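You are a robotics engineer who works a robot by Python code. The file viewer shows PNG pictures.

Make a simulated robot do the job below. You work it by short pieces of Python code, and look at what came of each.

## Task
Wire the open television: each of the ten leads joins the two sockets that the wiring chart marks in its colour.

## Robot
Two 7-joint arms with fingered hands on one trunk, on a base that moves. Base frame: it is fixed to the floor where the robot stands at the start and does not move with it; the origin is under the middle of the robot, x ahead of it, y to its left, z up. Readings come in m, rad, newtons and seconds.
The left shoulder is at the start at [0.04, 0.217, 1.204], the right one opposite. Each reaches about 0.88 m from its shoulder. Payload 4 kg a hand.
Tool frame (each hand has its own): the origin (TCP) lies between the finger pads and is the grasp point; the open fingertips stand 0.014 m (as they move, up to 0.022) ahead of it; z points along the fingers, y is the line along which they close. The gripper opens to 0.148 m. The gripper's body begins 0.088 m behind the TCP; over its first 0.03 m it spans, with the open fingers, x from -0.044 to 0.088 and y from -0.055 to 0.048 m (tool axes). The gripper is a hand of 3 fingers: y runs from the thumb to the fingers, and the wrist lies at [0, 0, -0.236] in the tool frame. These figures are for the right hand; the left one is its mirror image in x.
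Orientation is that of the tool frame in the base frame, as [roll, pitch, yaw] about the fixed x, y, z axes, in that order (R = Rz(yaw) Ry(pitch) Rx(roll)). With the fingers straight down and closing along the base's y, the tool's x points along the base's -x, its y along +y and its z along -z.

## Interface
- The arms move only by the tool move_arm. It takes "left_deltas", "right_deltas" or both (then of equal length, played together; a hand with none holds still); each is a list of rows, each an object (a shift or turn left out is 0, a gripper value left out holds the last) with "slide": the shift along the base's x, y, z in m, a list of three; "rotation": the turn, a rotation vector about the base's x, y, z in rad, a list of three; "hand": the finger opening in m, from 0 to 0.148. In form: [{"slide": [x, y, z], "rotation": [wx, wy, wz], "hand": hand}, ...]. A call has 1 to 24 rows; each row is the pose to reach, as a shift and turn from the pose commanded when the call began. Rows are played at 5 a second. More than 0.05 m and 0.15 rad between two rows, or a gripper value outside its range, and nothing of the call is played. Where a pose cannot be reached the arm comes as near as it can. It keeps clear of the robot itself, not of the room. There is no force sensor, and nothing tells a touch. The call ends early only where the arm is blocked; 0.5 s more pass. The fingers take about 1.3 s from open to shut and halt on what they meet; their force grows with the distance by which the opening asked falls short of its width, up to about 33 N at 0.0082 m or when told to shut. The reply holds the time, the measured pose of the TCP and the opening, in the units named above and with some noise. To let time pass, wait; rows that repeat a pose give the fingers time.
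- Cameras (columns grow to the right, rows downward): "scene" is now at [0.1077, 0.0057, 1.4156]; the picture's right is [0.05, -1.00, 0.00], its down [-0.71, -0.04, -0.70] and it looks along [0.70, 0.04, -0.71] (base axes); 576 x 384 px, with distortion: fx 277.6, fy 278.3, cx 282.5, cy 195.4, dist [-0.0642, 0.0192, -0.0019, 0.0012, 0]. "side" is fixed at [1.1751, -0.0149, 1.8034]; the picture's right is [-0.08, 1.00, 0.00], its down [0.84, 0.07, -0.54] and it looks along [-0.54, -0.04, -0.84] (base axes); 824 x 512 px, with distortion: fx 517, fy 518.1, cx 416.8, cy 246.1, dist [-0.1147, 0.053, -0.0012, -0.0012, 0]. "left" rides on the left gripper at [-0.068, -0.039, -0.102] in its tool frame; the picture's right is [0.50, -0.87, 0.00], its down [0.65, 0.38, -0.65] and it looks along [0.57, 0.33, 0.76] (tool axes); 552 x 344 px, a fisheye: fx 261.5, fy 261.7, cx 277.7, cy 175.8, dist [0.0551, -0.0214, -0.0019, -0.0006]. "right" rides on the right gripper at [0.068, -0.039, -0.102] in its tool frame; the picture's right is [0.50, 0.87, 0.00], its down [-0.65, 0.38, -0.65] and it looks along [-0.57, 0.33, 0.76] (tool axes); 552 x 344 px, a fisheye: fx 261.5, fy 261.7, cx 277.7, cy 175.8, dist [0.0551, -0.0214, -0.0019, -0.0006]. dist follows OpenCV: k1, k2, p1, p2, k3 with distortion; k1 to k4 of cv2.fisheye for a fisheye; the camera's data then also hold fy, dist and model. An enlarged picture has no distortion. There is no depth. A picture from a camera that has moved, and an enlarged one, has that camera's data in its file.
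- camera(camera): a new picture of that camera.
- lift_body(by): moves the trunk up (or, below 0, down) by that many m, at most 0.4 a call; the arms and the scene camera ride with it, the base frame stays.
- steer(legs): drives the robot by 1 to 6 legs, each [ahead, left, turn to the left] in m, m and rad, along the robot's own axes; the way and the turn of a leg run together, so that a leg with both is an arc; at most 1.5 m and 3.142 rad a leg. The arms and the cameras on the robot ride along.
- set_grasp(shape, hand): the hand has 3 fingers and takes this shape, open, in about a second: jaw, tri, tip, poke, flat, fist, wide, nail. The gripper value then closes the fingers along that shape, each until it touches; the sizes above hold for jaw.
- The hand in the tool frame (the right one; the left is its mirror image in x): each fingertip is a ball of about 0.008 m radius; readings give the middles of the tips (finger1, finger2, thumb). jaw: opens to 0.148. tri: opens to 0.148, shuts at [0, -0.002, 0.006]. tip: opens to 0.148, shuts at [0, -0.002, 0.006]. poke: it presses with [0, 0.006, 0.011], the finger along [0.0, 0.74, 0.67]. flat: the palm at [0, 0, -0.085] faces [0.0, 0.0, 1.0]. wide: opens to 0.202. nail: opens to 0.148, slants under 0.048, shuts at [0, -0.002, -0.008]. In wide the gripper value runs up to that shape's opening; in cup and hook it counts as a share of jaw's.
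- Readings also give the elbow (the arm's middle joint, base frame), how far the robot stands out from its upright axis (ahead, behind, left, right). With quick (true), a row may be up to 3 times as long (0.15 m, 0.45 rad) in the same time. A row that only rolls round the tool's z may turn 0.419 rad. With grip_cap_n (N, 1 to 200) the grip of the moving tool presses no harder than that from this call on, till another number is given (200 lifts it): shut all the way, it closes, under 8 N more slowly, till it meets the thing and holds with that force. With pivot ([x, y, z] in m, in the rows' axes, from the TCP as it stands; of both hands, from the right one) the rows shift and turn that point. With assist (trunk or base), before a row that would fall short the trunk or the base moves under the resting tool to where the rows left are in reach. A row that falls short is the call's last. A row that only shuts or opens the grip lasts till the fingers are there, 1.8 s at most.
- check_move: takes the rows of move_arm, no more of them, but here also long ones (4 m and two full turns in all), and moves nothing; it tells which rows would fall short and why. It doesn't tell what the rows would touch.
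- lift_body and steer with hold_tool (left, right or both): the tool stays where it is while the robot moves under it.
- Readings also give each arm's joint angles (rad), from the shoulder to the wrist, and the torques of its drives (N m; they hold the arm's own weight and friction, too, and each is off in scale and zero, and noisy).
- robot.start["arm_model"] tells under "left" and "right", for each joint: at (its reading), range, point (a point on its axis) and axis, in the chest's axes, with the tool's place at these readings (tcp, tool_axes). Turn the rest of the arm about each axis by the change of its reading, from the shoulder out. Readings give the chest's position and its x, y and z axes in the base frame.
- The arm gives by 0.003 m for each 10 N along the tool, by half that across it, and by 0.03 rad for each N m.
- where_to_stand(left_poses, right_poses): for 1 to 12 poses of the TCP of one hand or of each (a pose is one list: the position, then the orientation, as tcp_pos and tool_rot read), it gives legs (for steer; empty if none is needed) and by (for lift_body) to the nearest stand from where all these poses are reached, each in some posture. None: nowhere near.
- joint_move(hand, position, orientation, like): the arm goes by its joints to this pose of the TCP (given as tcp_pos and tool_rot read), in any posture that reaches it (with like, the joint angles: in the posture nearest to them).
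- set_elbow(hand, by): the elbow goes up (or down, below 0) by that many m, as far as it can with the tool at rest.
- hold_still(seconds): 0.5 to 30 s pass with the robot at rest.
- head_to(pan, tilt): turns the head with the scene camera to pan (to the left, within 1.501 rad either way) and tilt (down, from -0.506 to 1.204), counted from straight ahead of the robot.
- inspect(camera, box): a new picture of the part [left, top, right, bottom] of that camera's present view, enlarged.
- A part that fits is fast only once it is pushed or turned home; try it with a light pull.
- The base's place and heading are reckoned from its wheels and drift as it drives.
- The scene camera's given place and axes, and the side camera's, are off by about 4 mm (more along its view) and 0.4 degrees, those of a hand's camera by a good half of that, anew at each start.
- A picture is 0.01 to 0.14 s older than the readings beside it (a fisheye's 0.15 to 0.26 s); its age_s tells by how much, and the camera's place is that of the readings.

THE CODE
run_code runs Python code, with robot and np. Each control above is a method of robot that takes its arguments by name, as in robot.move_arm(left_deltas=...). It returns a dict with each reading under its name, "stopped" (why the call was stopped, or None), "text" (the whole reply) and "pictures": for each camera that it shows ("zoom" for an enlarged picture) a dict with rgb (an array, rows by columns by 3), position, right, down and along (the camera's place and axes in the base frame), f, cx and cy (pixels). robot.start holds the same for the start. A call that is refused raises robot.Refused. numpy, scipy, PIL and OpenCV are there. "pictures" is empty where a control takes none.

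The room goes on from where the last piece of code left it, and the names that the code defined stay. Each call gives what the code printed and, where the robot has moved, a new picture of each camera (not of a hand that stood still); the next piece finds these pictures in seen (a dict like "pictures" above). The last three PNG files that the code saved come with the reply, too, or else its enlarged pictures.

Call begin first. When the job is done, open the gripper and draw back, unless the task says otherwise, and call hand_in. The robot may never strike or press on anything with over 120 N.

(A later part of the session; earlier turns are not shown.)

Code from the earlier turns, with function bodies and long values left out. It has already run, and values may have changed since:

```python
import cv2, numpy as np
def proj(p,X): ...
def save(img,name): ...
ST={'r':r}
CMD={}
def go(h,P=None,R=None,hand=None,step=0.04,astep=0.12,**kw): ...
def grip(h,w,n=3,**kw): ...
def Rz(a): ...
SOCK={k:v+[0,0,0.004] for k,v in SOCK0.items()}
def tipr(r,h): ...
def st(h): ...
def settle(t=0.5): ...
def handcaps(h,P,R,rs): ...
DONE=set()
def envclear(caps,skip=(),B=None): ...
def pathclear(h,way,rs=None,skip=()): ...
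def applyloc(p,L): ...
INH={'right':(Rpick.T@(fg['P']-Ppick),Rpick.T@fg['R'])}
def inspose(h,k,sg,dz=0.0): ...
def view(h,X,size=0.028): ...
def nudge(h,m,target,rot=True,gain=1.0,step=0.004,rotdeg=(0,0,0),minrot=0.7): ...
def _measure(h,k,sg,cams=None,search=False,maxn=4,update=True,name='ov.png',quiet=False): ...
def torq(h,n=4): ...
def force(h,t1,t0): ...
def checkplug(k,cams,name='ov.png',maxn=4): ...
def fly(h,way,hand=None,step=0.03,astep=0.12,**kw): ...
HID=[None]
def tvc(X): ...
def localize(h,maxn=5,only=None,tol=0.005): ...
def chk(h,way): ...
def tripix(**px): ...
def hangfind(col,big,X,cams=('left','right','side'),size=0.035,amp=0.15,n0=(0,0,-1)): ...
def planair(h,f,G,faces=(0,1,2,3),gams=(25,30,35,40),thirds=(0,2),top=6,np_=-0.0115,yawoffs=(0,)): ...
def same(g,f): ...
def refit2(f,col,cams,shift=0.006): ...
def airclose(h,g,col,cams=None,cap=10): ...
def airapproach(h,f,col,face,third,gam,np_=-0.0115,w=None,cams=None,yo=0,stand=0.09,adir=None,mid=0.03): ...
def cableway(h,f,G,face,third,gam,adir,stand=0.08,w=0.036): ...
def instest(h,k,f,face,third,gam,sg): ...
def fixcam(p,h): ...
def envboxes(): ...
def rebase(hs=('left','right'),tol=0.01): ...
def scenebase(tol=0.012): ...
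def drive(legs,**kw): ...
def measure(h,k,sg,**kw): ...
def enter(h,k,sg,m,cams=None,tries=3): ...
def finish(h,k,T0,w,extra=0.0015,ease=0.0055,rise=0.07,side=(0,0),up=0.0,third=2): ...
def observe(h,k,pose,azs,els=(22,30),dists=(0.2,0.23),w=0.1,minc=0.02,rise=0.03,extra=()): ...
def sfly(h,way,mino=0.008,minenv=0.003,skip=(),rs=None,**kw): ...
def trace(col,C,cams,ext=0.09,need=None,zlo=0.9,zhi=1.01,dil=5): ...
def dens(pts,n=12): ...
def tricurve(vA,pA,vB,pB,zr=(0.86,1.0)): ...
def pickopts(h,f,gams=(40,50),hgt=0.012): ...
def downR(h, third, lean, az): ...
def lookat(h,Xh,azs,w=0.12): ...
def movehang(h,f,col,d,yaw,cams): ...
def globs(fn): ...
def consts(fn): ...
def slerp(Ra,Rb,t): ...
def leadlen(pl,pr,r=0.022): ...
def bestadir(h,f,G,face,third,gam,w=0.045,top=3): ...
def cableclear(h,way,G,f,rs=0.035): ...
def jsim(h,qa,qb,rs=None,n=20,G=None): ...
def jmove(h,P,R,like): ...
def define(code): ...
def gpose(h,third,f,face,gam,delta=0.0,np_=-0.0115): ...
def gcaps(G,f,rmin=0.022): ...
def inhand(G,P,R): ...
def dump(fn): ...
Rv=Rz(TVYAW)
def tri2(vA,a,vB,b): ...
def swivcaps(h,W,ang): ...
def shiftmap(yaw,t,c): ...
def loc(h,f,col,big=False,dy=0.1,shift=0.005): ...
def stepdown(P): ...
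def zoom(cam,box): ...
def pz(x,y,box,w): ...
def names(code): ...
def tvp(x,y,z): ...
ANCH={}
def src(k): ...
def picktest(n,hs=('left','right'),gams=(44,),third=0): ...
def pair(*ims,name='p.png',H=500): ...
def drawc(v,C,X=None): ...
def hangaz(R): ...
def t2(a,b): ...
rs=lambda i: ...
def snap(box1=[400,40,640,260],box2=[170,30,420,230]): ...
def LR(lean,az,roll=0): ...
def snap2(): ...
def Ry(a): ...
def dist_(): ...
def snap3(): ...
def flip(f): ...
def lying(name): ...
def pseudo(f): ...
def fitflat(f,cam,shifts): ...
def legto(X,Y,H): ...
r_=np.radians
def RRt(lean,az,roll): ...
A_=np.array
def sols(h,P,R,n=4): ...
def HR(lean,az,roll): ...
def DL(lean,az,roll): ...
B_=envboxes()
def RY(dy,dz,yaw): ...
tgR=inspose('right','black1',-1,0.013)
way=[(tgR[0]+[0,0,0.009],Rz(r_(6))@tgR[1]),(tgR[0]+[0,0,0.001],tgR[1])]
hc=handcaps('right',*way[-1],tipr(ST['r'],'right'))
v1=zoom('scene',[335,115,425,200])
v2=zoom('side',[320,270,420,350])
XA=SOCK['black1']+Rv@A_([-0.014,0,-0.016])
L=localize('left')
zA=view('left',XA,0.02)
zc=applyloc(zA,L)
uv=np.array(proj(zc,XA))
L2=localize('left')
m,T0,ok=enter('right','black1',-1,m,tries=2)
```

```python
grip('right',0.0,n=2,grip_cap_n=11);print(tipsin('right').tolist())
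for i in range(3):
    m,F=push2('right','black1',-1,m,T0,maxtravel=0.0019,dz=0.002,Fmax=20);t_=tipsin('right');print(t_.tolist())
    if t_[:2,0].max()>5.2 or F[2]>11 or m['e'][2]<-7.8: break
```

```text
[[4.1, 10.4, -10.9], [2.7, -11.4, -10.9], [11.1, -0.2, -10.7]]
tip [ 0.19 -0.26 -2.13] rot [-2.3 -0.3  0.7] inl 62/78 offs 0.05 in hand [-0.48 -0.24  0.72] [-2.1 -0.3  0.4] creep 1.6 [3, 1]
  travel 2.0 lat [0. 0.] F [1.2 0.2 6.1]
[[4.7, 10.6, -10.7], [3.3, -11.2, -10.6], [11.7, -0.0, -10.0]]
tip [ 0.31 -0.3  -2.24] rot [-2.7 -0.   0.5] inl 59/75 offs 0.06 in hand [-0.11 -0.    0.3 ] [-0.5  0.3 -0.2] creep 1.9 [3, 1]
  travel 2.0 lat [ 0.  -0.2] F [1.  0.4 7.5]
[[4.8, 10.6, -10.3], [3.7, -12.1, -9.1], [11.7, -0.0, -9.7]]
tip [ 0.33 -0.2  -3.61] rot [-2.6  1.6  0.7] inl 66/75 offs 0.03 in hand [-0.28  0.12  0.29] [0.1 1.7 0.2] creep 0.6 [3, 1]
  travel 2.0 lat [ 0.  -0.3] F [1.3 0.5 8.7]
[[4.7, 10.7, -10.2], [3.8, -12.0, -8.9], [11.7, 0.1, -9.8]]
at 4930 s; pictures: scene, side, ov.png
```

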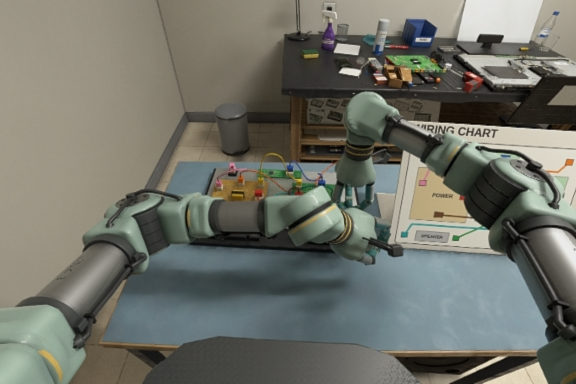

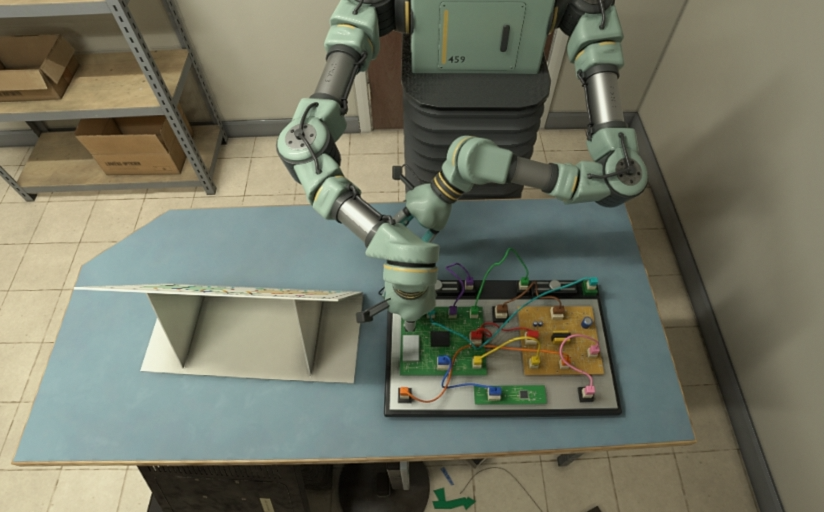

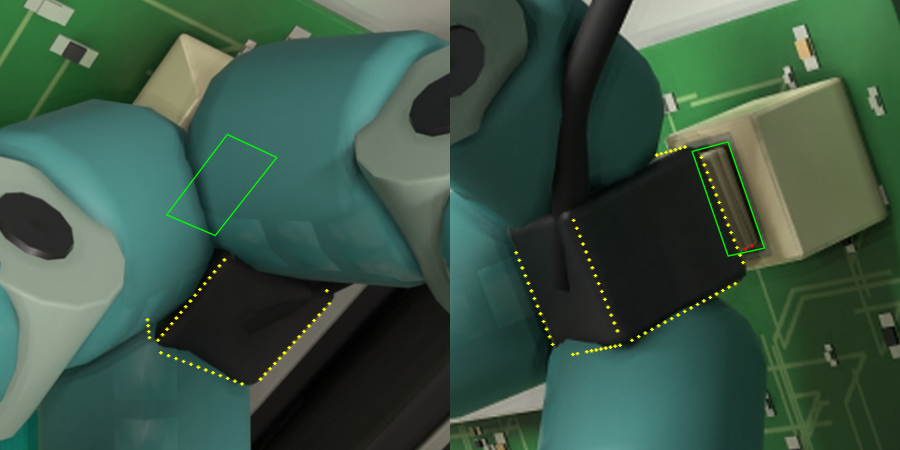

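```python
P=meanP('right',2);d=P-CMD['right'][0];print('ease',(Rv.T@d*1000).round(1))
go('right',CMD['right'][0]+d*0.85,step=0.002);settle(0.5)
HID[0]='black1';m=measure('right','black1',-1);HID[0]=None;print(force('right',torq('right',2),T0),tipsin('right').tolist())
Pw,Rw=CMD['right'][0]+CMD['right'][1]@INH['right'][0],CMD['right'][1]@INH['right'][1]
grip('right',0.016,n=4,grip_cap_n=8);settle(0.6);st('right')
v1=view('left',SOCK['black1']+[0,0,0.008],0.03);v2=view('right',SOCK['black1']+[0,0,0.008],0.03);pair(v1['rgb'],v2['rgb'],H=480,name='a.png')
```

```text
ease [0.6 0.1 4.2]
tip [ 0.18 -0.18 -3.67] rot [-2.3  2.1  0.9] inl 63/74 offs 0.03 in hand [-0.12  0.02 -0.23] [0.3 0.4 0.2] creep 0.5 [4, 1]
[1.7 1.4 3.9] [[4.7, 10.7, -10.6], [3.9, -12.0, -9.1], [11.7, 0.2, -10.1]]
right tcp [0.7509, -0.0667, 0.9124] q [1.396, 0.344, -1.424, 1.143, 2.173, -2.093, -1.665] elbow [0.5728, -0.2529, 1.1517] w 0.0164 tips r [0.016  0.0158 0.0158]
at 4936 s; pictures: scene, right, side, ov.png, a.png
```

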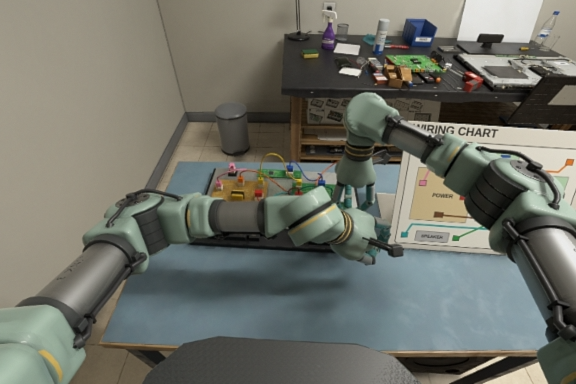

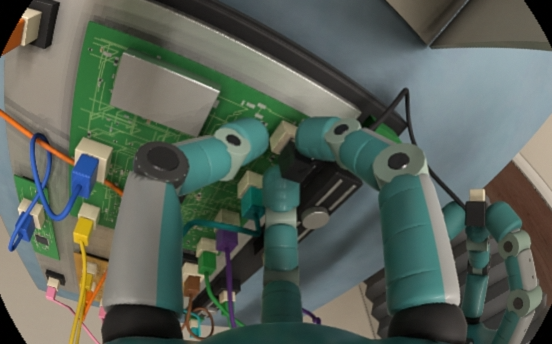

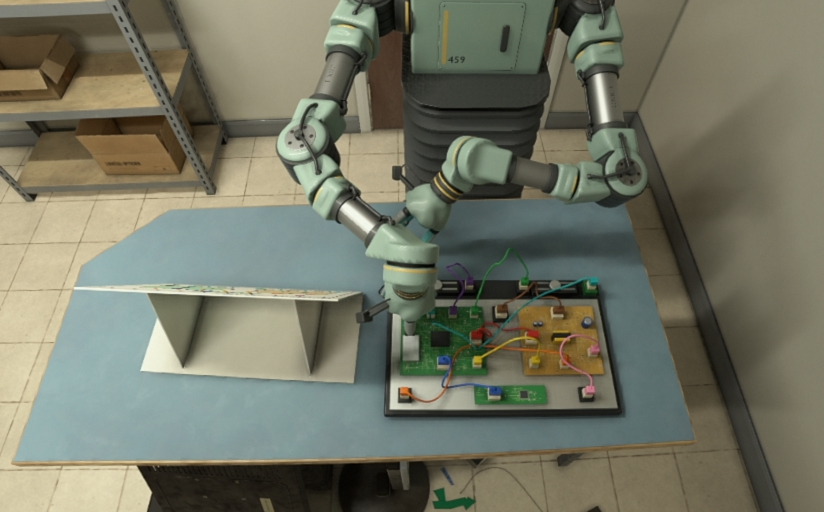

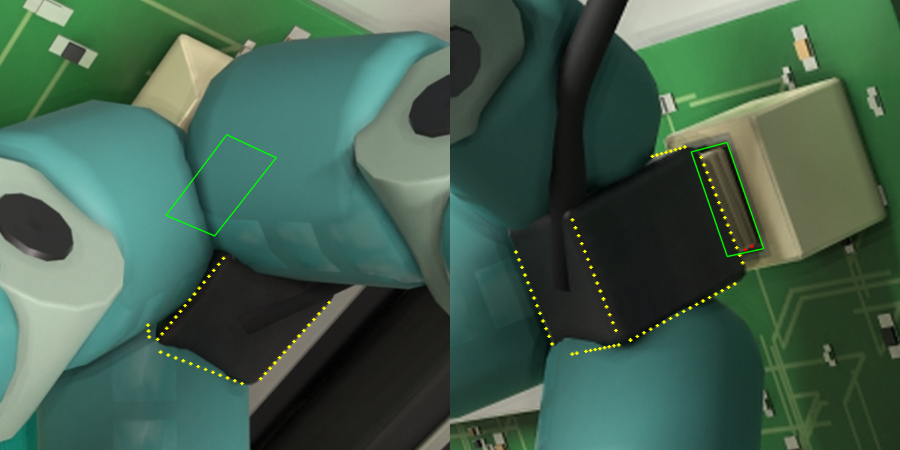

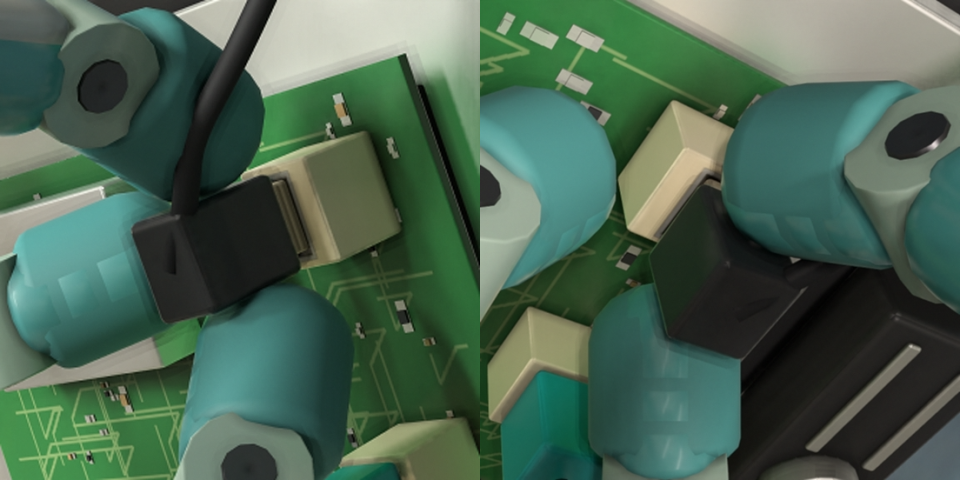

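```python
HID[0]='black1';m=_measure('right','black1',-1);print(tipsin('right').tolist())
t_=tipsin('right');Rp=CMD['right'][1]@INH['right'][1]
sh=np.array([-2.5-t_[:2,0].mean(),-t_[:2,1].mean(),-11.5-t_[:2,2].mean()]);print(sh)
sh=np.clip(sh,-6,6);dW=Rp@sh*0.001;print(Rv.T@dW*1000)
go('right',CMD['right'][0]+dW,step=0.0015);settle(0.6)
INH['right']=(INH['right'][0]-CMD['right'][1].T@dW,INH['right'][1])
m=_measure('right','black1',-1);print(tipsin('right').tolist());HID[0]=None
```

```text
tip [-1.14 -0.05 -5.24] rot [-0.3  5.   1.4] inl 59/77 offs 0.1 in hand [-0.35  0.46  0.24] [2.  2.8 0.4] creep 1.9 [4, 1]
[[-0.0, 14.2, -9.1], [-0.1, -13.1, -8.5], [23.8, 0.3, -7.0]]
[-2.45 -0.55 -2.7 ]
[-2.2296  0.5051  2.8929]
tip [-2.13 -0.3  -3.77] rot [1.1 6.  1.5] inl 70/85 offs 0.04 in hand [-0.39 -0.04  0.99] [ 1.4  1.  -0. ] creep 1.5 [3, 1]
[[-2.2, 13.3, -11.2], [-2.2, -14.0, -9.8], [21.7, -0.5, -9.1]]
at 4938 s; pictures: scene, right, side, ov.png
```

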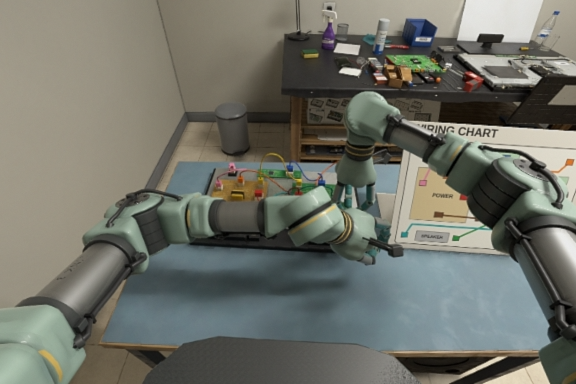

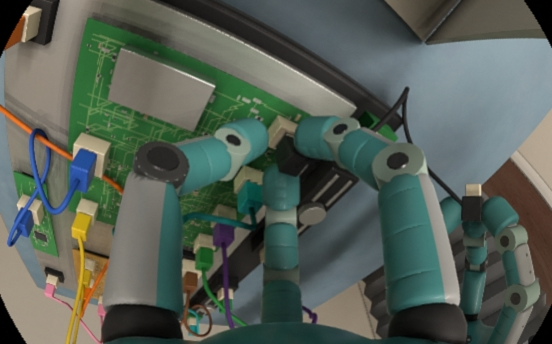

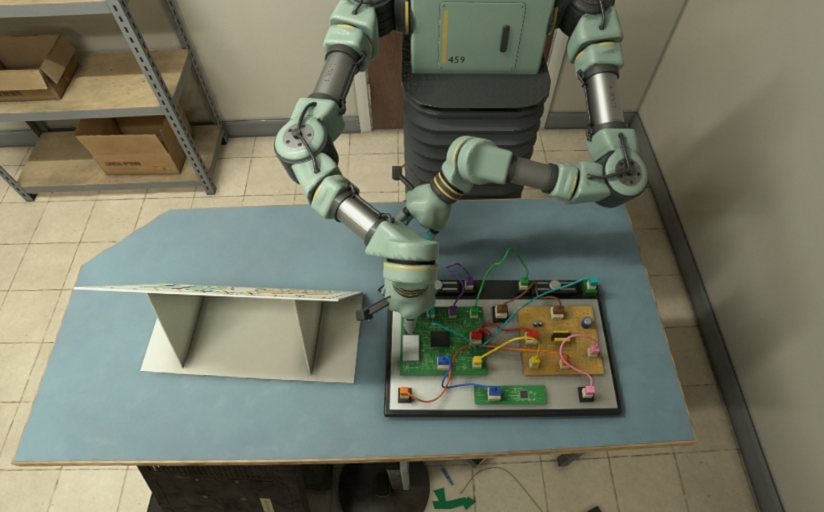

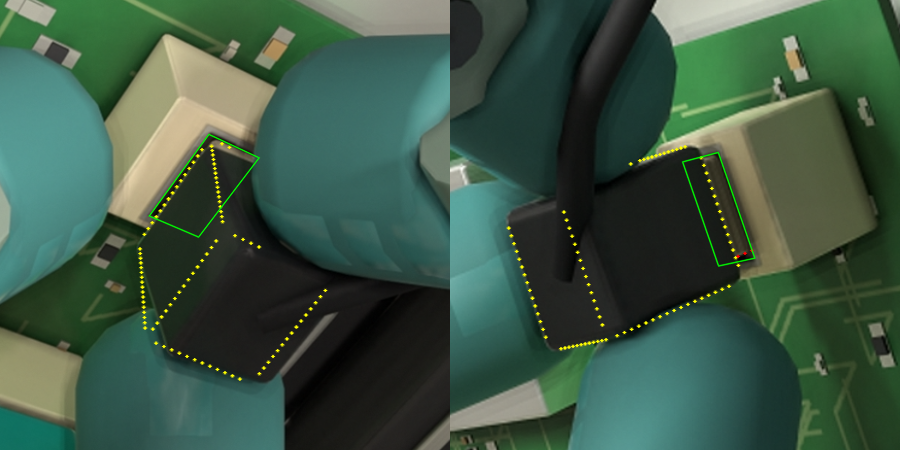

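```python
HID[0]='black1'
Rh=CMD['right'][1];p_,R_=INH['right'];Rpw=Rh@R_;Pw=CMD['right'][0]+Rh@p_
Q=Rv@Ry(r_(-16))@Rv.T
INH['right']=(Rh.T@(Pw+Rv@A_([-0.0005,0,0])-CMD['right'][0]),Rh.T@Q@Rpw)
m=_measure('right','black1',-1,search=True);print(tipsin('right').tolist());HID[0]=None
```

```text
P [ 0.7408 -0.0685  0.9003] n [ 0.0566  0.0449 -0.9979] w [ 0.1121 -0.9931 -0.0386] inl 86/110 rms 0.061 [-0.0355 -0.0218 -0.0064  0.0408  0.0221  0.0075]
tip [-0.17  0.01 -3.44] rot [ 2.3 -3.5  1.9] inl 86/110 offs 0.04 in hand [1.14 0.13 0.35] [1.3 6.6 0.4] creep 1.5 [3, 1]
[[-1.1, 13.2, -11.3], [-1.1, -14.1, -9.5], [22.2, -0.3, -5.1]]
at 4938 s; pictures: ov.png
```

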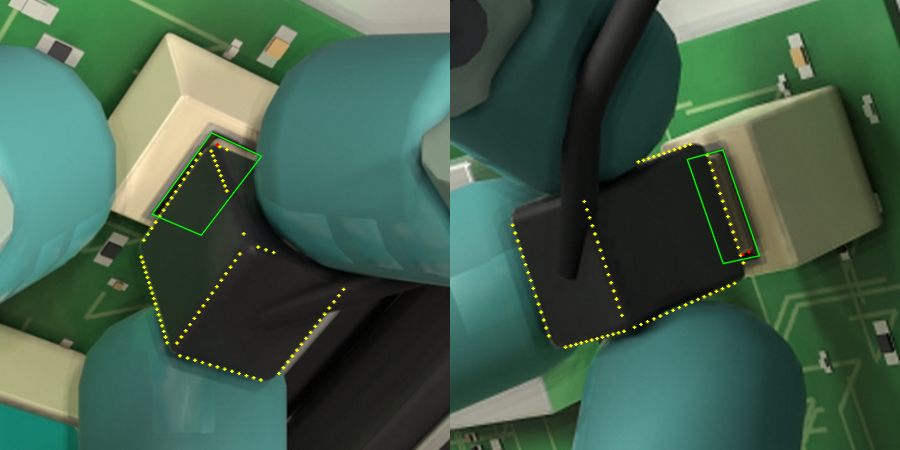

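```python
HID[0]='black1'
dW=Rv@A_([-0.0013,0.0003,0.0005]);go('right',CMD['right'][0]+dW,step=0.0015);settle(0.6)
INH['right']=(INH['right'][0]-CMD['right'][1].T@dW,INH['right'][1])
T1=torq('right',2)
grip('right',0.0,n=4,grip_cap_n=7);settle(0.8)
m=_measure('right','black1',-1,search=True);print(tipsin('right').tolist(),force('right',torq('right',2),T1),force('right',torq('right',2),T0));HID[0]=None
```

```text
P [ 0.7409 -0.0682  0.9005] n [ 0.1639  0.0417 -0.986 ] w [ 0.0953 -0.9953 -0.0265] inl 64/77 rms 0.053 [-0.0096  0.0008  0.0038  0.0079  0.0002 -0.0031]
tip [ 0.78  0.2  -3.17] rot [ 1.6 -9.6  0.9] inl 64/77 offs 0.01 in hand [0.17 0.35 0.33] [-0.5 -6.1 -1.1] creep 2.4 [4, 1]
[[0.5, 12.1, -10.5], [-0.0, -13.5, -10.8], [12.2, -0.6, -7.1]] [ 2.   0.2 -1.3] [ 1.6 -0.4 -0.6]
at 4944 s; pictures: scene, right, side, ov.png
```

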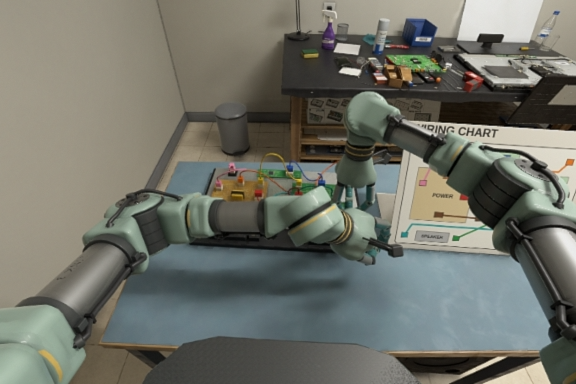

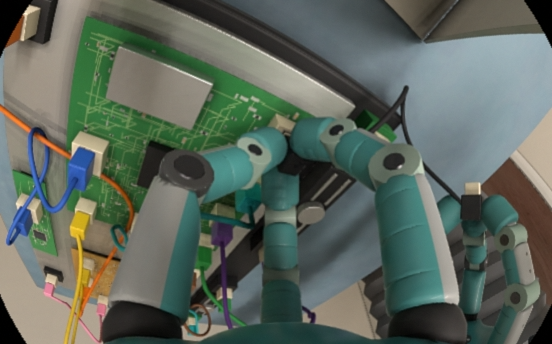

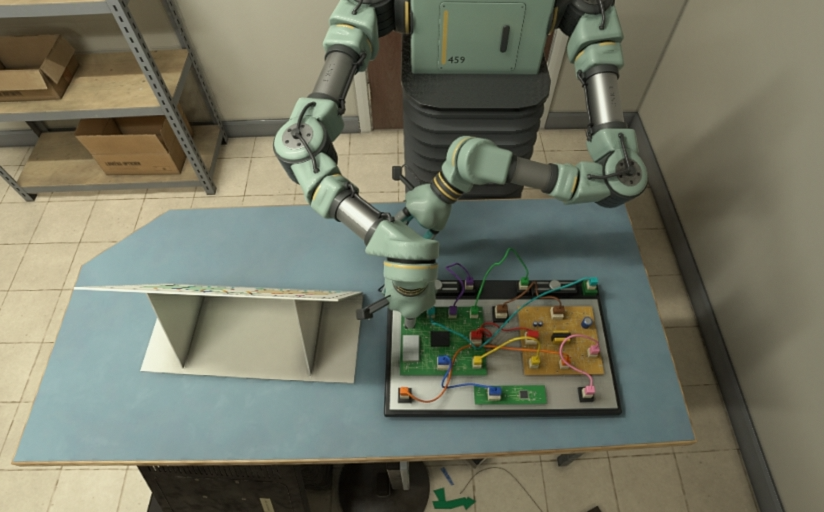

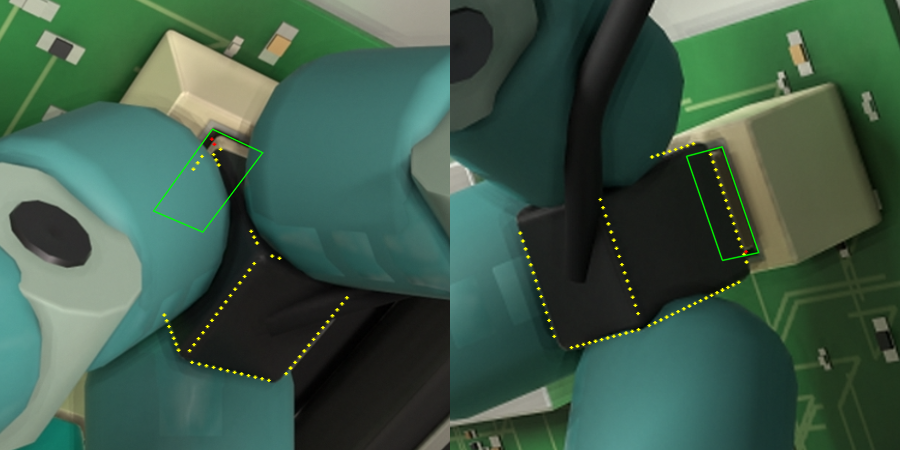

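```python
HID[0]='black1'
for i in range(3):
    a=m['a'][:2];s=np.clip(np.array([-a[1],a[0]])*np.pi/180*0.014,-0.002,0.002)
    if np.abs(a).max()<2.5: break
    go('right',CMD['right'][0]+Rv@np.r_[s,-0.0008],step=0.001);settle(0.6)
    m=measure('right','black1',-1);print(s*1000,tipsin('right').tolist(),force('right',torq('right',2),T0))
HID[0]=None
```

```text
tip [ 0.91 -0.01 -3.02] rot [-1.4 -6.4  0.3] inl 72/82 offs 0.03 in hand [-1.71 -0.51  0.65] [-3.   3.1 -0.9] creep 1.1 [4, 1]
[2.     0.3901] [[0.3, 12.1, -9.2], [0.9, -13.4, -10.7], [12.1, -0.4, -7.3]] [-0.2 -0.5  0.9]
tip [ 0.59 -0.2  -2.9 ] rot [-0.9 -3.1 -0. ] inl 80/91 offs 0.03 in hand [-1.05  0.07  0.6 ] [ 0.4  3.4 -0.3] creep 2.0 [4, 1]
[ 1.5669 -0.3345] [[0.8, 12.1, -8.6], [1.2, -13.4, -9.9], [11.9, -0.2, -8.1]] [-0.7  0.3  1.1]
tip [ 0.49 -0.18 -2.79] rot [-0.8 -0.4  0.7] inl 73/86 offs 0.05 in hand [-0.92  0.12  0.71] [0.1 2.6 0.7] creep 1.0 [4, 1]
[ 0.7578 -0.2316] [[3.0, 12.7, -8.1], [2.4, -13.3, -9.6], [12.4, 0.0, -7.9]] [-0.3  0.7  2.4]
at 4952 s; pictures: scene, right, side, ov.png
```

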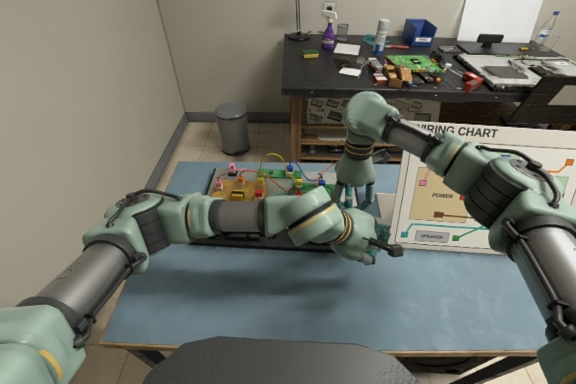

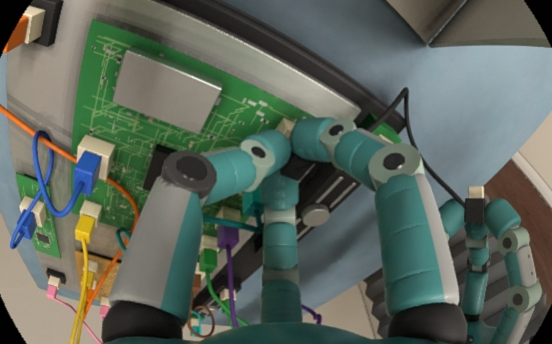

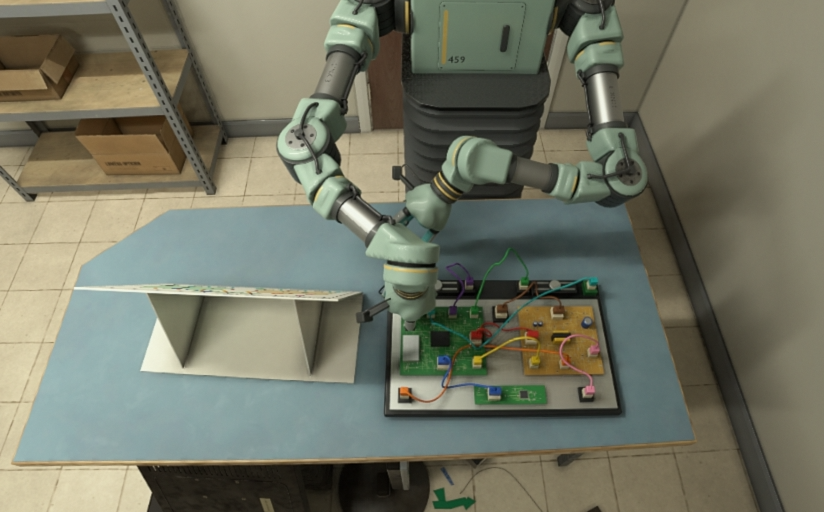

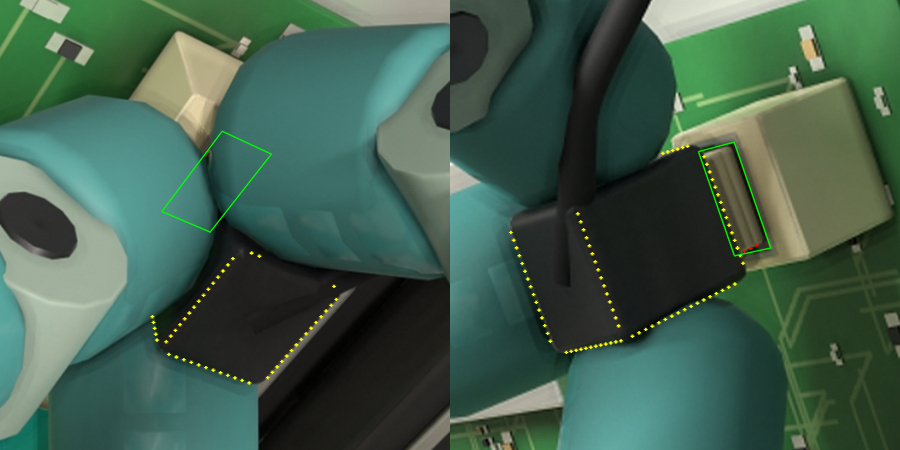

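```python
grip('right',0.0,n=1,grip_cap_n=13)
for i in range(5):
    m,F=push2('right','black1',-1,m,T0,maxtravel=0.0029,dz=0.003,Fmax=20,db=1.0);t_=tipsin('right');print(t_.tolist())
    if t_[:2,0].max()>5.4 or F[2]>13 or m['e'][2]<-7.8: break
```

```text
tip [ 0.34 -0.18 -2.86] rot [-0.2 -0.1  0.6] inl 81/96 offs 0.06 in hand [-0.2   0.11  0.99] [ 0.6  0.5 -0. ] creep 1.9 [3, 1]
  travel 3.0 lat [0. 0.] F [1.  0.4 6.1]
[[3.0, 12.1, -8.3], [3.5, -12.2, -7.8], [11.3, -0.5, -8.0]]
tip [ 0.43 -0.27 -3.56] rot [-2.2  1.7  1.1] inl 73/91 offs 0.18 in hand [-0.59 -0.32  0.82] [-2.   1.8  0.4] creep 2.7 [3, 1]
  travel 3.0 lat [0. 0.] F [ 1.4 -0.3  7.7]
[[4.5, 11.5, -7.3], [3.8, -12.2, -8.1], [11.7, -0.5, -7.5]]
tip [ 0.31 -0.18 -4.2 ] rot [-0.8  2.8  1. ] inl 80/90 offs 0.08 in hand [-0.33  0.12  0.71] [ 1.3  1.1 -0.2] creep 1.4 [3, 1]
  travel 3.0 lat [-0.2 -0.3] F [2.7 1.1 9.5]
[[4.8, 11.5, -7.0], [3.9, -12.2, -7.2], [11.9, -0.1, -8.1]]
tip [ 0.   -0.27 -7.92] rot [-0.4  2.3  0.8] inl 78/88 offs 0.05 in hand [ 0.    0.07 -0.28] [ 0.4 -0.6 -0.2] creep 1.6 [3, 1]
  travel 3.0 lat [-0.4  0. ] F [2.4 1.2 7.7]
[[4.8, 11.5, -7.3], [4.0, -12.2, -7.3], [12.0, -0.1, -8.2]]
at 4962 s; pictures: scene, right, side, ov.png
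```

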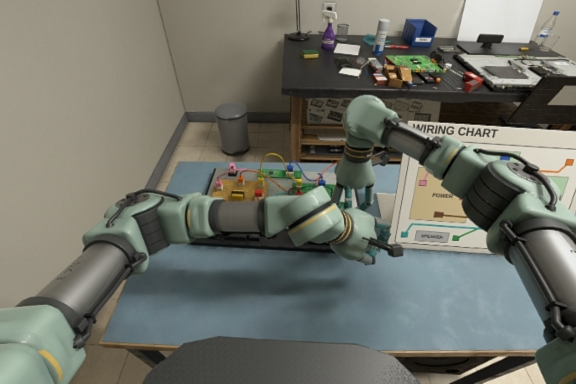

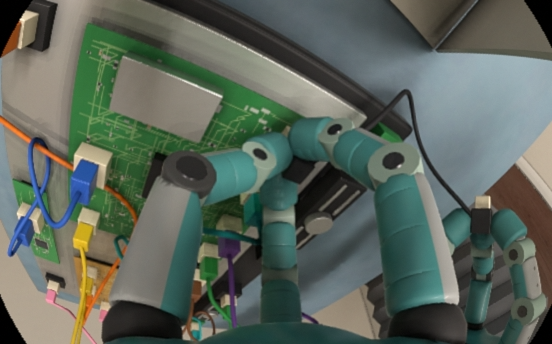

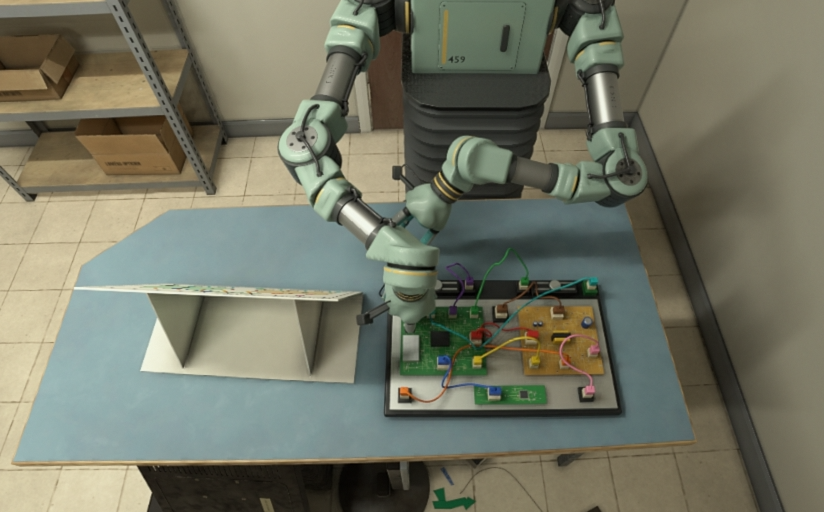

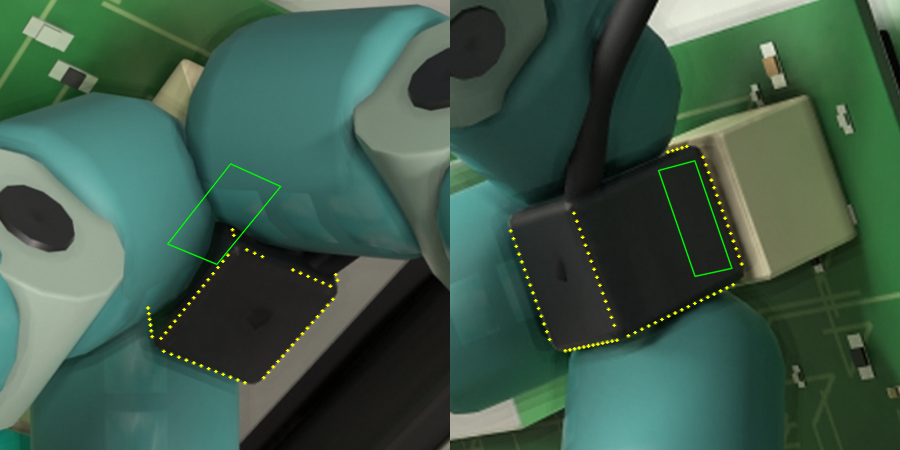

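```python
go('right',CMD['right'][0]+Rv@A_([-0.0008,0,-0.001]),step=0.001);settle(0.5);print(force('right',torq('right',2),T0))
lastpush('right',T0,12,2)
HID[0]='black1';m=measure('right','black1',-1);HID[0]=None;print(tipsin('right').tolist())
P=meanP('right',2);d=P-CMD['right'][0];print('ease',(Rv.T@d*1000).round(1))
go('right',CMD['right'][0]+d*0.85,step=0.002);grip('right',0.017,n=4,grip_cap_n=8);settle(0.5)
HID[0]='black1';m=_measure('right','black1',-1);HID[0]=None;print(tipsin('right').tolist())
```

```text
[2.7 1.1 9.9]
last [ 2.9  1.  12.4]
tip [-0.25 -0.26 -8.4 ] rot [-0.3  1.9  1.2] inl 72/81 offs 0.04 in hand [-0.09  0.02  0.41] [ 0.  -0.2  0.4] creep 0.8 [4, 1]
[[4.9, 11.5, -6.9], [4.2, -12.2, -6.9], [12.1, -0.0, -7.8]]
ease [1.5 0.  6.4]
tip [-0.3  -0.36 -8.22] rot [-0.1  1.1  1.3] inl 71/85 offs 0.05 in hand [0.17 0.04 1.04] [ 0.2 -1.2  0.2] creep 1.2 [3, 1]
[[1.5, 12.8, -4.4], [1.3, -14.6, -4.0], [26.5, -0.4, -1.8]]
at 4970 s; pictures: scene, right, side, ov.png
```

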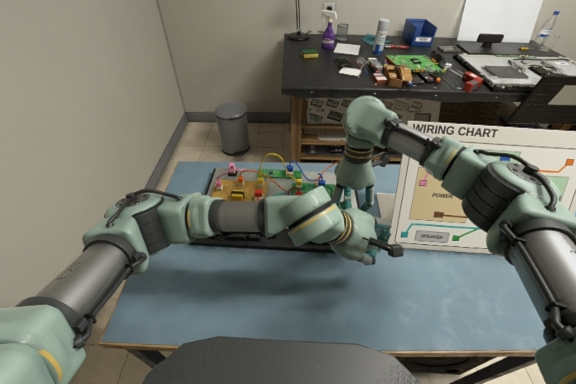

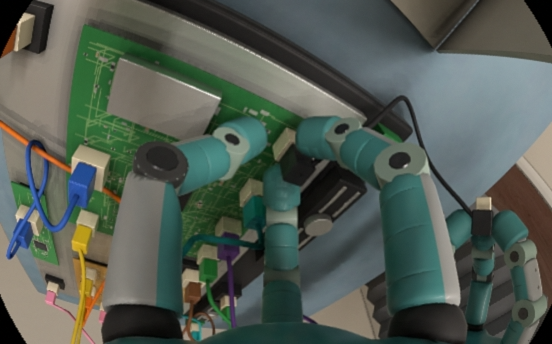

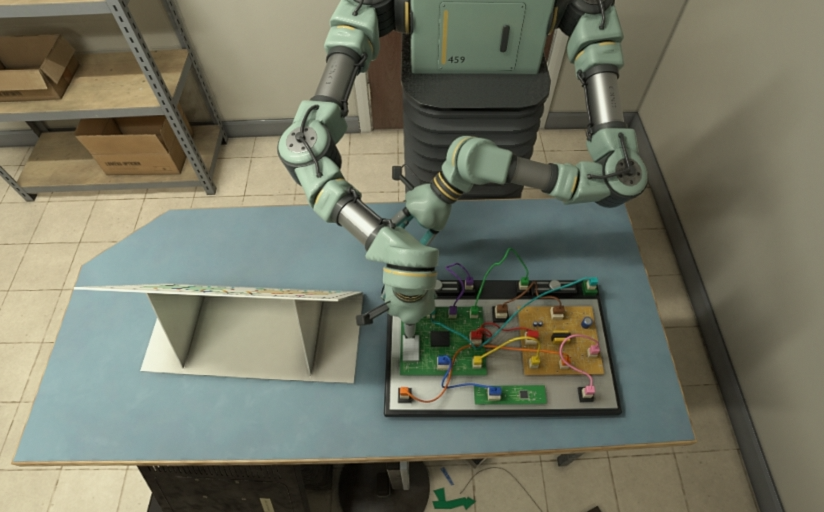

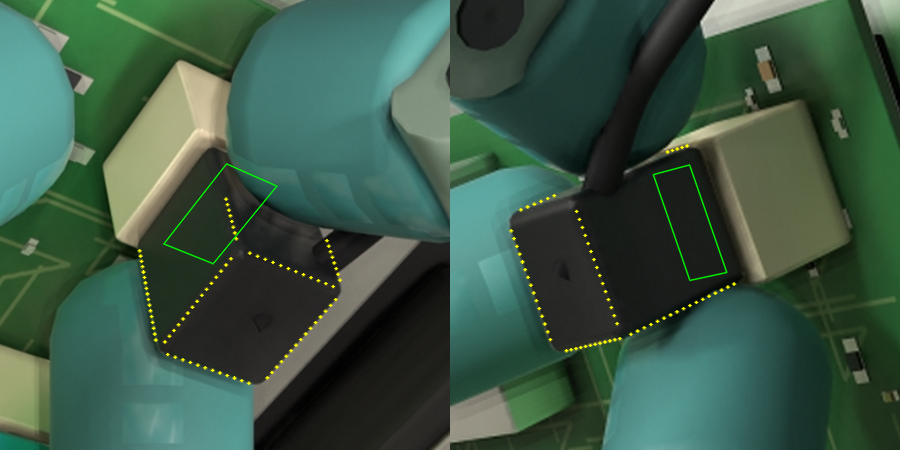

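```python
DONE.add('black1');INH.pop('right',None);GAP.pop('right',None)
Pc,Rc=CMD['right'];print(Pc)
go('right',np.r_[Pc[:2],0.929],step=0.004);settle(0.5)
Pc,Rc=CMD['right'];Ry22=Rz(r_(22))@Rc
way=[(Pc+[0,0.002,0.010],Rz(r_(12))@Rc),(Pc+[0,0.012,0.038],Ry22),(tvp(72,-135,1008),Ry22)]
print(pathclear('right',way),lclear('right',way),chk('right',way))
fly('right',way,step=0.008,astep=0.06);settle(0.6);st('right')
_=checkplug('black1',('left','right'))
```

```text
[ 0.7519 -0.0656  0.906 ]
{'ik': True, 'env': (0.0074, 'plug_black1'), 'other': 0.0649, 'arm': (0.062, 'chart'), 'q': array([ 1.56,  0.24, -1.42,  1.11,  2.38, -2.3 , -1.85])} 0.013 every row is in reach
right tcp [0.7481, -0.0284, 1.0081] q [1.567, 0.257, -1.428, 1.14, 2.386, -2.297, -1.826] elbow [0.5848, -0.2208, 1.2094] w 0.0173 tips r [0.0154 0.0169 0.0171]
black1 gap -0.06 mm [ 0.04 -0.14 -8.26] [0.1 0.2 1. ] inl 119/134
at 4977 s; pictures: scene, right, side, ov.png
```

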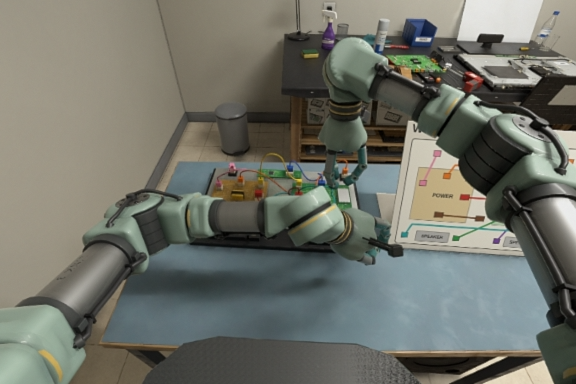

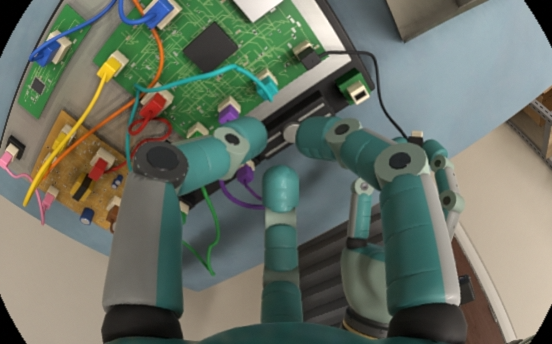

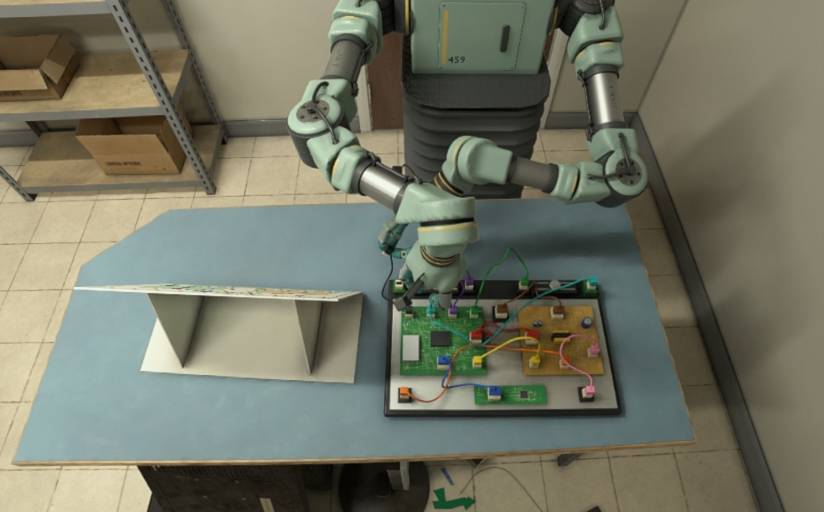

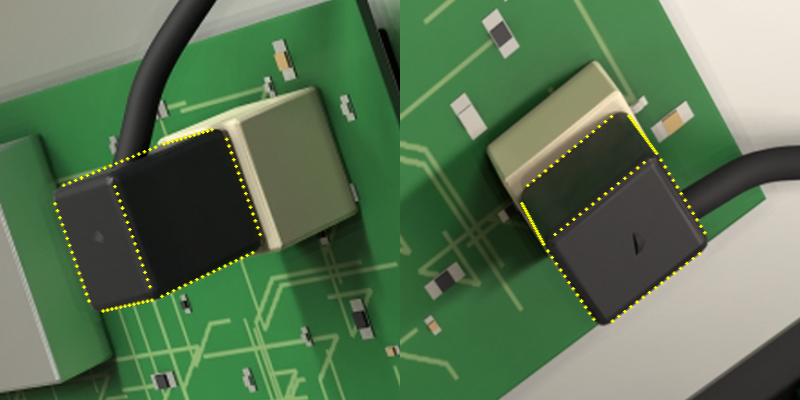

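```python
ANCH.pop('left',None)
way=[(tvp(85,-70,1085),HR(30,-50,-40)),(A_([0.73,-0.03,1.16]),HR(48,-90,-35)),(A_([0.66,-0.17,1.16]),HR(45,-105,-10)),(A_([0.63,-0.24,1.11]),HR(38,-125,0))]
c_=pathclear('right',way);print(c_,lclear('right',way));k_=chk('right',way);print(k_)
if c_['ik'] and k_.startswith('every') and c_['env'][0]>0.03 and c_['arm'][0]>0.04 and c_['other']>0.04:
    fly('right',way,step=0.02,astep=0.1);grip('right',0.05,n=2,grip_cap_n=10);settle(0.5);st('right');setsh()
    tgL=inspose('left','black2',1,0.013)
    out=holdscan('right','black2',tgL,N=60000,azr=(190,300),dr=(0.08,0.2),zr=(0.89,1.02),lar=(170,300),lnr=(0.2,1.3),elmax=32)
    res=eyepick('right',out,tgL,n=200,top=10)
```

```text
{'ik': True, 'env': (0.0484, 'chart'), 'other': 0.0881, 'arm': (0.1243, 'chart'), 'q': array([ 1.83,  1.4 , -1.56,  2.11,  2.22, -1.33,  0.21])} 0.041
every row is in reach
right tcp [0.6295, -0.239, 1.1084] q [1.648, 1.398, -1.311, 2.107, 2.255, -1.414, 0.26] elbow [0.3417, -0.532, 1.215] w 0.0484 tips r [0.0345 0.0324 0.0332]
{'fov': 46185, 'own': 5216, 'reach': 437, 'other': 3669, 'env chart': 1019, 'env chartbk': 766, 'env table': 278} 2430
[-163. -278.  928.] [ 0.83  0.4  -0.38] L 0.000 th 0 own 0.0209 vis 0.0045 el 10 dist 0.29 caz 194 loops 0.212 oth 0.086
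[ -77. -343.  903.] [ 0.16  0.59 -0.79] L 0.000 th 0 own 0.0033 vis 0.0076 el 10 dist 0.28 caz 260 loops 0.226 oth 0.053
[-129. -241.  940.] [ 0.93  0.06 -0.36] L 0.000 th 0 own 0.0303 vis 0.0043 el 10 dist 0.24 caz 179 loops 0.152 oth 0.045
[-100. -266.  960.] [ 0.56  0.76 -0.34] L 0.000 th 0 own 0.0315 vis 0.0069 el 10 dist 0.24 caz 239 loops 0.173 oth 0.030
[-138. -265.  922.] [ 0.83  0.17 -0.54] L 0.000 th 0 own 0.0037 vis 0.0056 el 10 dist 0.28 caz 217 loops 0.177 oth 0.067
[-129. -248.  940.] [ 0.68  0.41 -0.6 ] L 0.000 th 0 own 0.0025 vis 0.0054 el 10 dist 0.27 caz 215 loops 0.165 oth 0.045
[-130. -280.  919.] [ 0.95 -0.01 -0.3 ] L 0.000 th 0 own 0.0095 vis 0.0056 el 10 dist 0.28 caz 218 loops 0.182 oth 0.063
[-139. -262.  975.] [ 0.83  0.41 -0.38] L 0.000 th 0 own 0.0274 vis 0.0054 el 10 dist 0.28 caz 214 loops 0.190 oth 0.035
0 [ -42. -328.  907.] [ 0.51  0.39 -0.76] L 0.000 own 0.0010 vis 0.0059 el 13 dist 0.23 caz 227 loops 0.192 oth 0.040 [ 1.2  1.3 -1.5  2.2  1.2 -0.8  0.4] arms 0.106
1 [ -53. -271.  936.] [ 0.25  0.87 -0.43] L 0.000 own 0.0120 vis 0.0061 el 12 dist 0.22 caz 229 loops 0.156 oth 0.027 [ 0.9  1.3 -1.4  1.9  2.7 -0.7 -1.3] arms 0.133
2 [ -41. -285.  936.] [ 0.36  0.73 -0.58] L 0.000 own 0.0052 vis 0.0062 el 13 dist 0.22 caz 233 loops 0.161 oth 0.030 [ 1.1  1.3 -1.4  2.   2.1 -0.5 -0.9] arms 0.123
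3 [ -56. -319.  904.] [ 0.3   0.46 -0.83] L 0.000 own 0.0079 vis 0.0041 el 23 dist 0.22 caz 224 loops 0.184 oth 0.027 [ 1.3  1.3 -1.5  2.1  1.7 -0.9  0.5] arms 0.104
4 [ -46. -345.  900.] [ 0.35  0.46 -0.82] L 0.000 own 0.0074 vis 0.0057 el 16 dist 0.24 caz 232 loops 0.206 oth 0.050 [ 1.2  1.3 -1.5  2.   1.7 -0.9  0.1] arms 0.123
5 [ -13. -316.  940.] [ 0.46  0.59 -0.66] L 0.000 own 0.0060 vis 0.0064 el 15 dist 0.23 caz 240 loops 0.178 oth 0.031 [ 1.2  1.3 -1.5  2.   1.7 -0.6 -0.6] arms 0.124
6 [ -42. -286.  926.] [ 0.12  0.77 -0.63] L 0.000 own 0.0036 vis 0.0063 el 16 dist 0.23 caz 238 loops 0.156 oth 0.026 [ 1.1  1.2 -1.4  1.8  2.4 -1.  -0.9] arms 0.125
7 [ -18. -334.  923.] [ 0.47  0.5  -0.73] L 0.000 own 0.0017 vis 0.0065 el 14 dist 0.24 caz 238 loops 0.191 oth 0.046 [ 1.2  1.3 -1.5  2.   1.5 -0.7 -0.3] arms 0.122
8 [ -82. -262.  919.] [ 0.27  0.83 -0.5 ] L 0.000 own 0.0149 vis 0.0055 el 12 dist 0.24 caz 219 loops 0.166 oth 0.043 [ 1.   1.3 -1.4  2.   2.4 -0.5 -1. ] arms 0.126
9 [ -42. -358.  905.] [ 0.41  0.1  -0.91] L 0.000 own 0.0038 vis 0.0054 el 18 dist 0.23 caz 230 loops 0.210 oth 0.029 [ 1.3  1.2 -1.6  2.2  1.4 -1.4  0.6] arms 0.080
1838 candidates
at 4989 s; pictures: scene, right, side
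```

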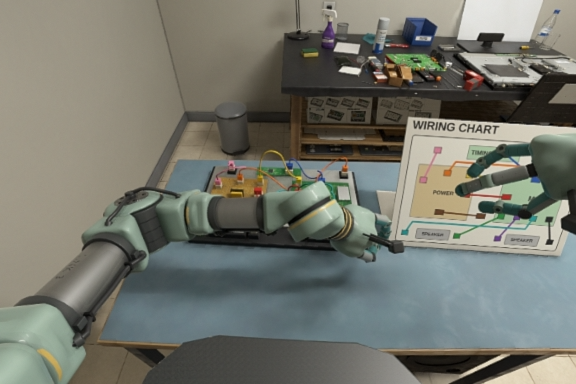

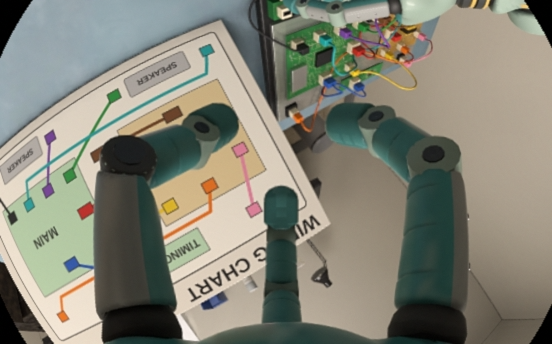

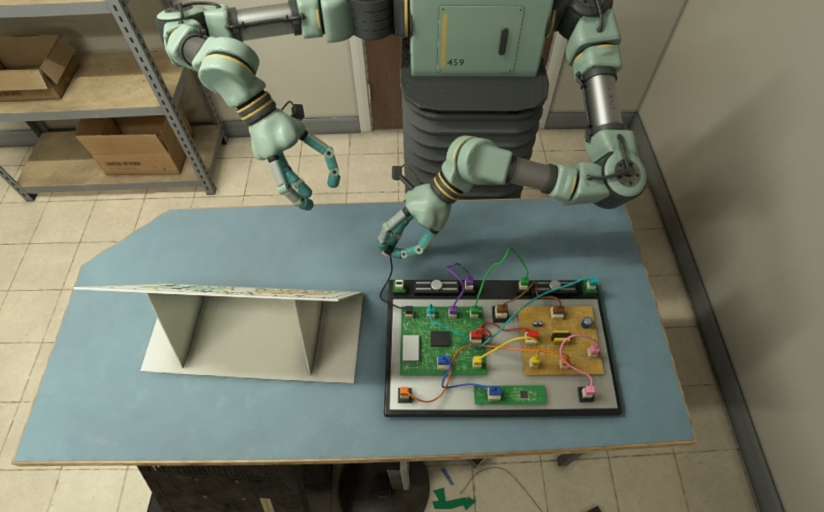

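```python
c=[d for d in out if d['caz']>240 and 16<d['el']<31 and d['own']>0.004 and d['oth']>0.035]
c=[d for d in c if envclear(handcaps('right',d['P'],d['R'],tipr(ST['r'],'right')),B=B_)[0]>0.025 and tvc(d['P'])[1]<-310]
print(len(c))
res=eyepick('right',c,tgL,n=200,top=10,azpref=262)
```

```text
198
0 [ -24. -343.  951.] [ 0.34  0.69 -0.64] L 0.000 own 0.0107 vis 0.0065 el 17 dist 0.26 caz 244 loops 0.209 oth 0.044 [ 1.2  1.4 -1.4  1.9  2.3 -0.8 -1. ] arms 0.170
1 [ -37. -324.  950.] [ 0.08  0.67 -0.74] L 0.000 own 0.0044 vis 0.0067 el 18 dist 0.27 caz 250 loops 0.185 oth 0.051 [ 1.2  1.2 -1.4  1.7  2.4 -1.2 -1.2] arms 0.157
2 [-110. -327.  904.] [-0.14  0.42 -0.9 ] L 0.000 own 0.0048 vis 0.0058 el 17 dist 0.24 caz 263 loops 0.215 oth 0.042 [ 1.2  1.2 -1.3  1.9  2.3 -1.6 -2.3] arms 0.106
3 [ -25. -327.  966.] [-0.    0.68 -0.74] L 0.000 own 0.0043 vis 0.0052 el 23 dist 0.27 caz 253 loops 0.187 oth 0.036 [ 1.3  1.2 -1.4  1.6  2.5 -1.4 -1. ] arms 0.171
4 [ -16. -341.  973.] [ 0.17  0.77 -0.62] L 0.000 own 0.0119 vis 0.0063 el 18 dist 0.28 caz 255 loops 0.204 oth 0.049 [ 1.2  1.3 -1.3  1.7  2.6 -1.1 -1.4] arms 0.190
5 [ -17. -361.  970.] [ 0.45  0.56 -0.7 ] L 0.000 own 0.0123 vis 0.0062 el 20 dist 0.28 caz 245 loops 0.223 oth 0.048 [ 1.2  1.4 -1.4  2.   1.9 -0.8 -0.7] arms 0.172
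6 [ -76. -323.  917.] [-0.21  0.68 -0.71] L 0.000 own 0.0082 vis 0.0065 el 17 dist 0.27 caz 244 loops 0.193 oth 0.058 [ 1.2  1.2 -1.5  1.6  2.7 -1.5 -0.8] arms 0.151
7 [ -13. -357.  979.] [ 0.32  0.65 -0.69] L 0.000 own 0.0205 vis 0.0059 el 24 dist 0.28 caz 247 loops 0.222 oth 0.040 [ 1.3  1.4 -1.4  1.8  2.3 -1.  -0.8] arms 0.187
8 [ -51. -345.  915.] [-0.08  0.57 -0.82] L 0.000 own 0.0159 vis 0.0070 el 16 dist 0.28 caz 250 loops 0.200 oth 0.073 [ 1.3  1.2 -1.4  1.6  2.5 -1.5 -0.9] arms 0.154
9 [ -21. -357.  996.] [ 0.78  0.41 -0.48] L 0.000 own 0.0204 vis 0.0064 el 17 dist 0.27 caz 243 loops 0.222 oth 0.046 [ 1.2  1.5 -1.5  2.3  0.5 -0.5  0.1] arms 0.158
198 candidates
at 4989 s; pictures: none, as the robot has not moved
```

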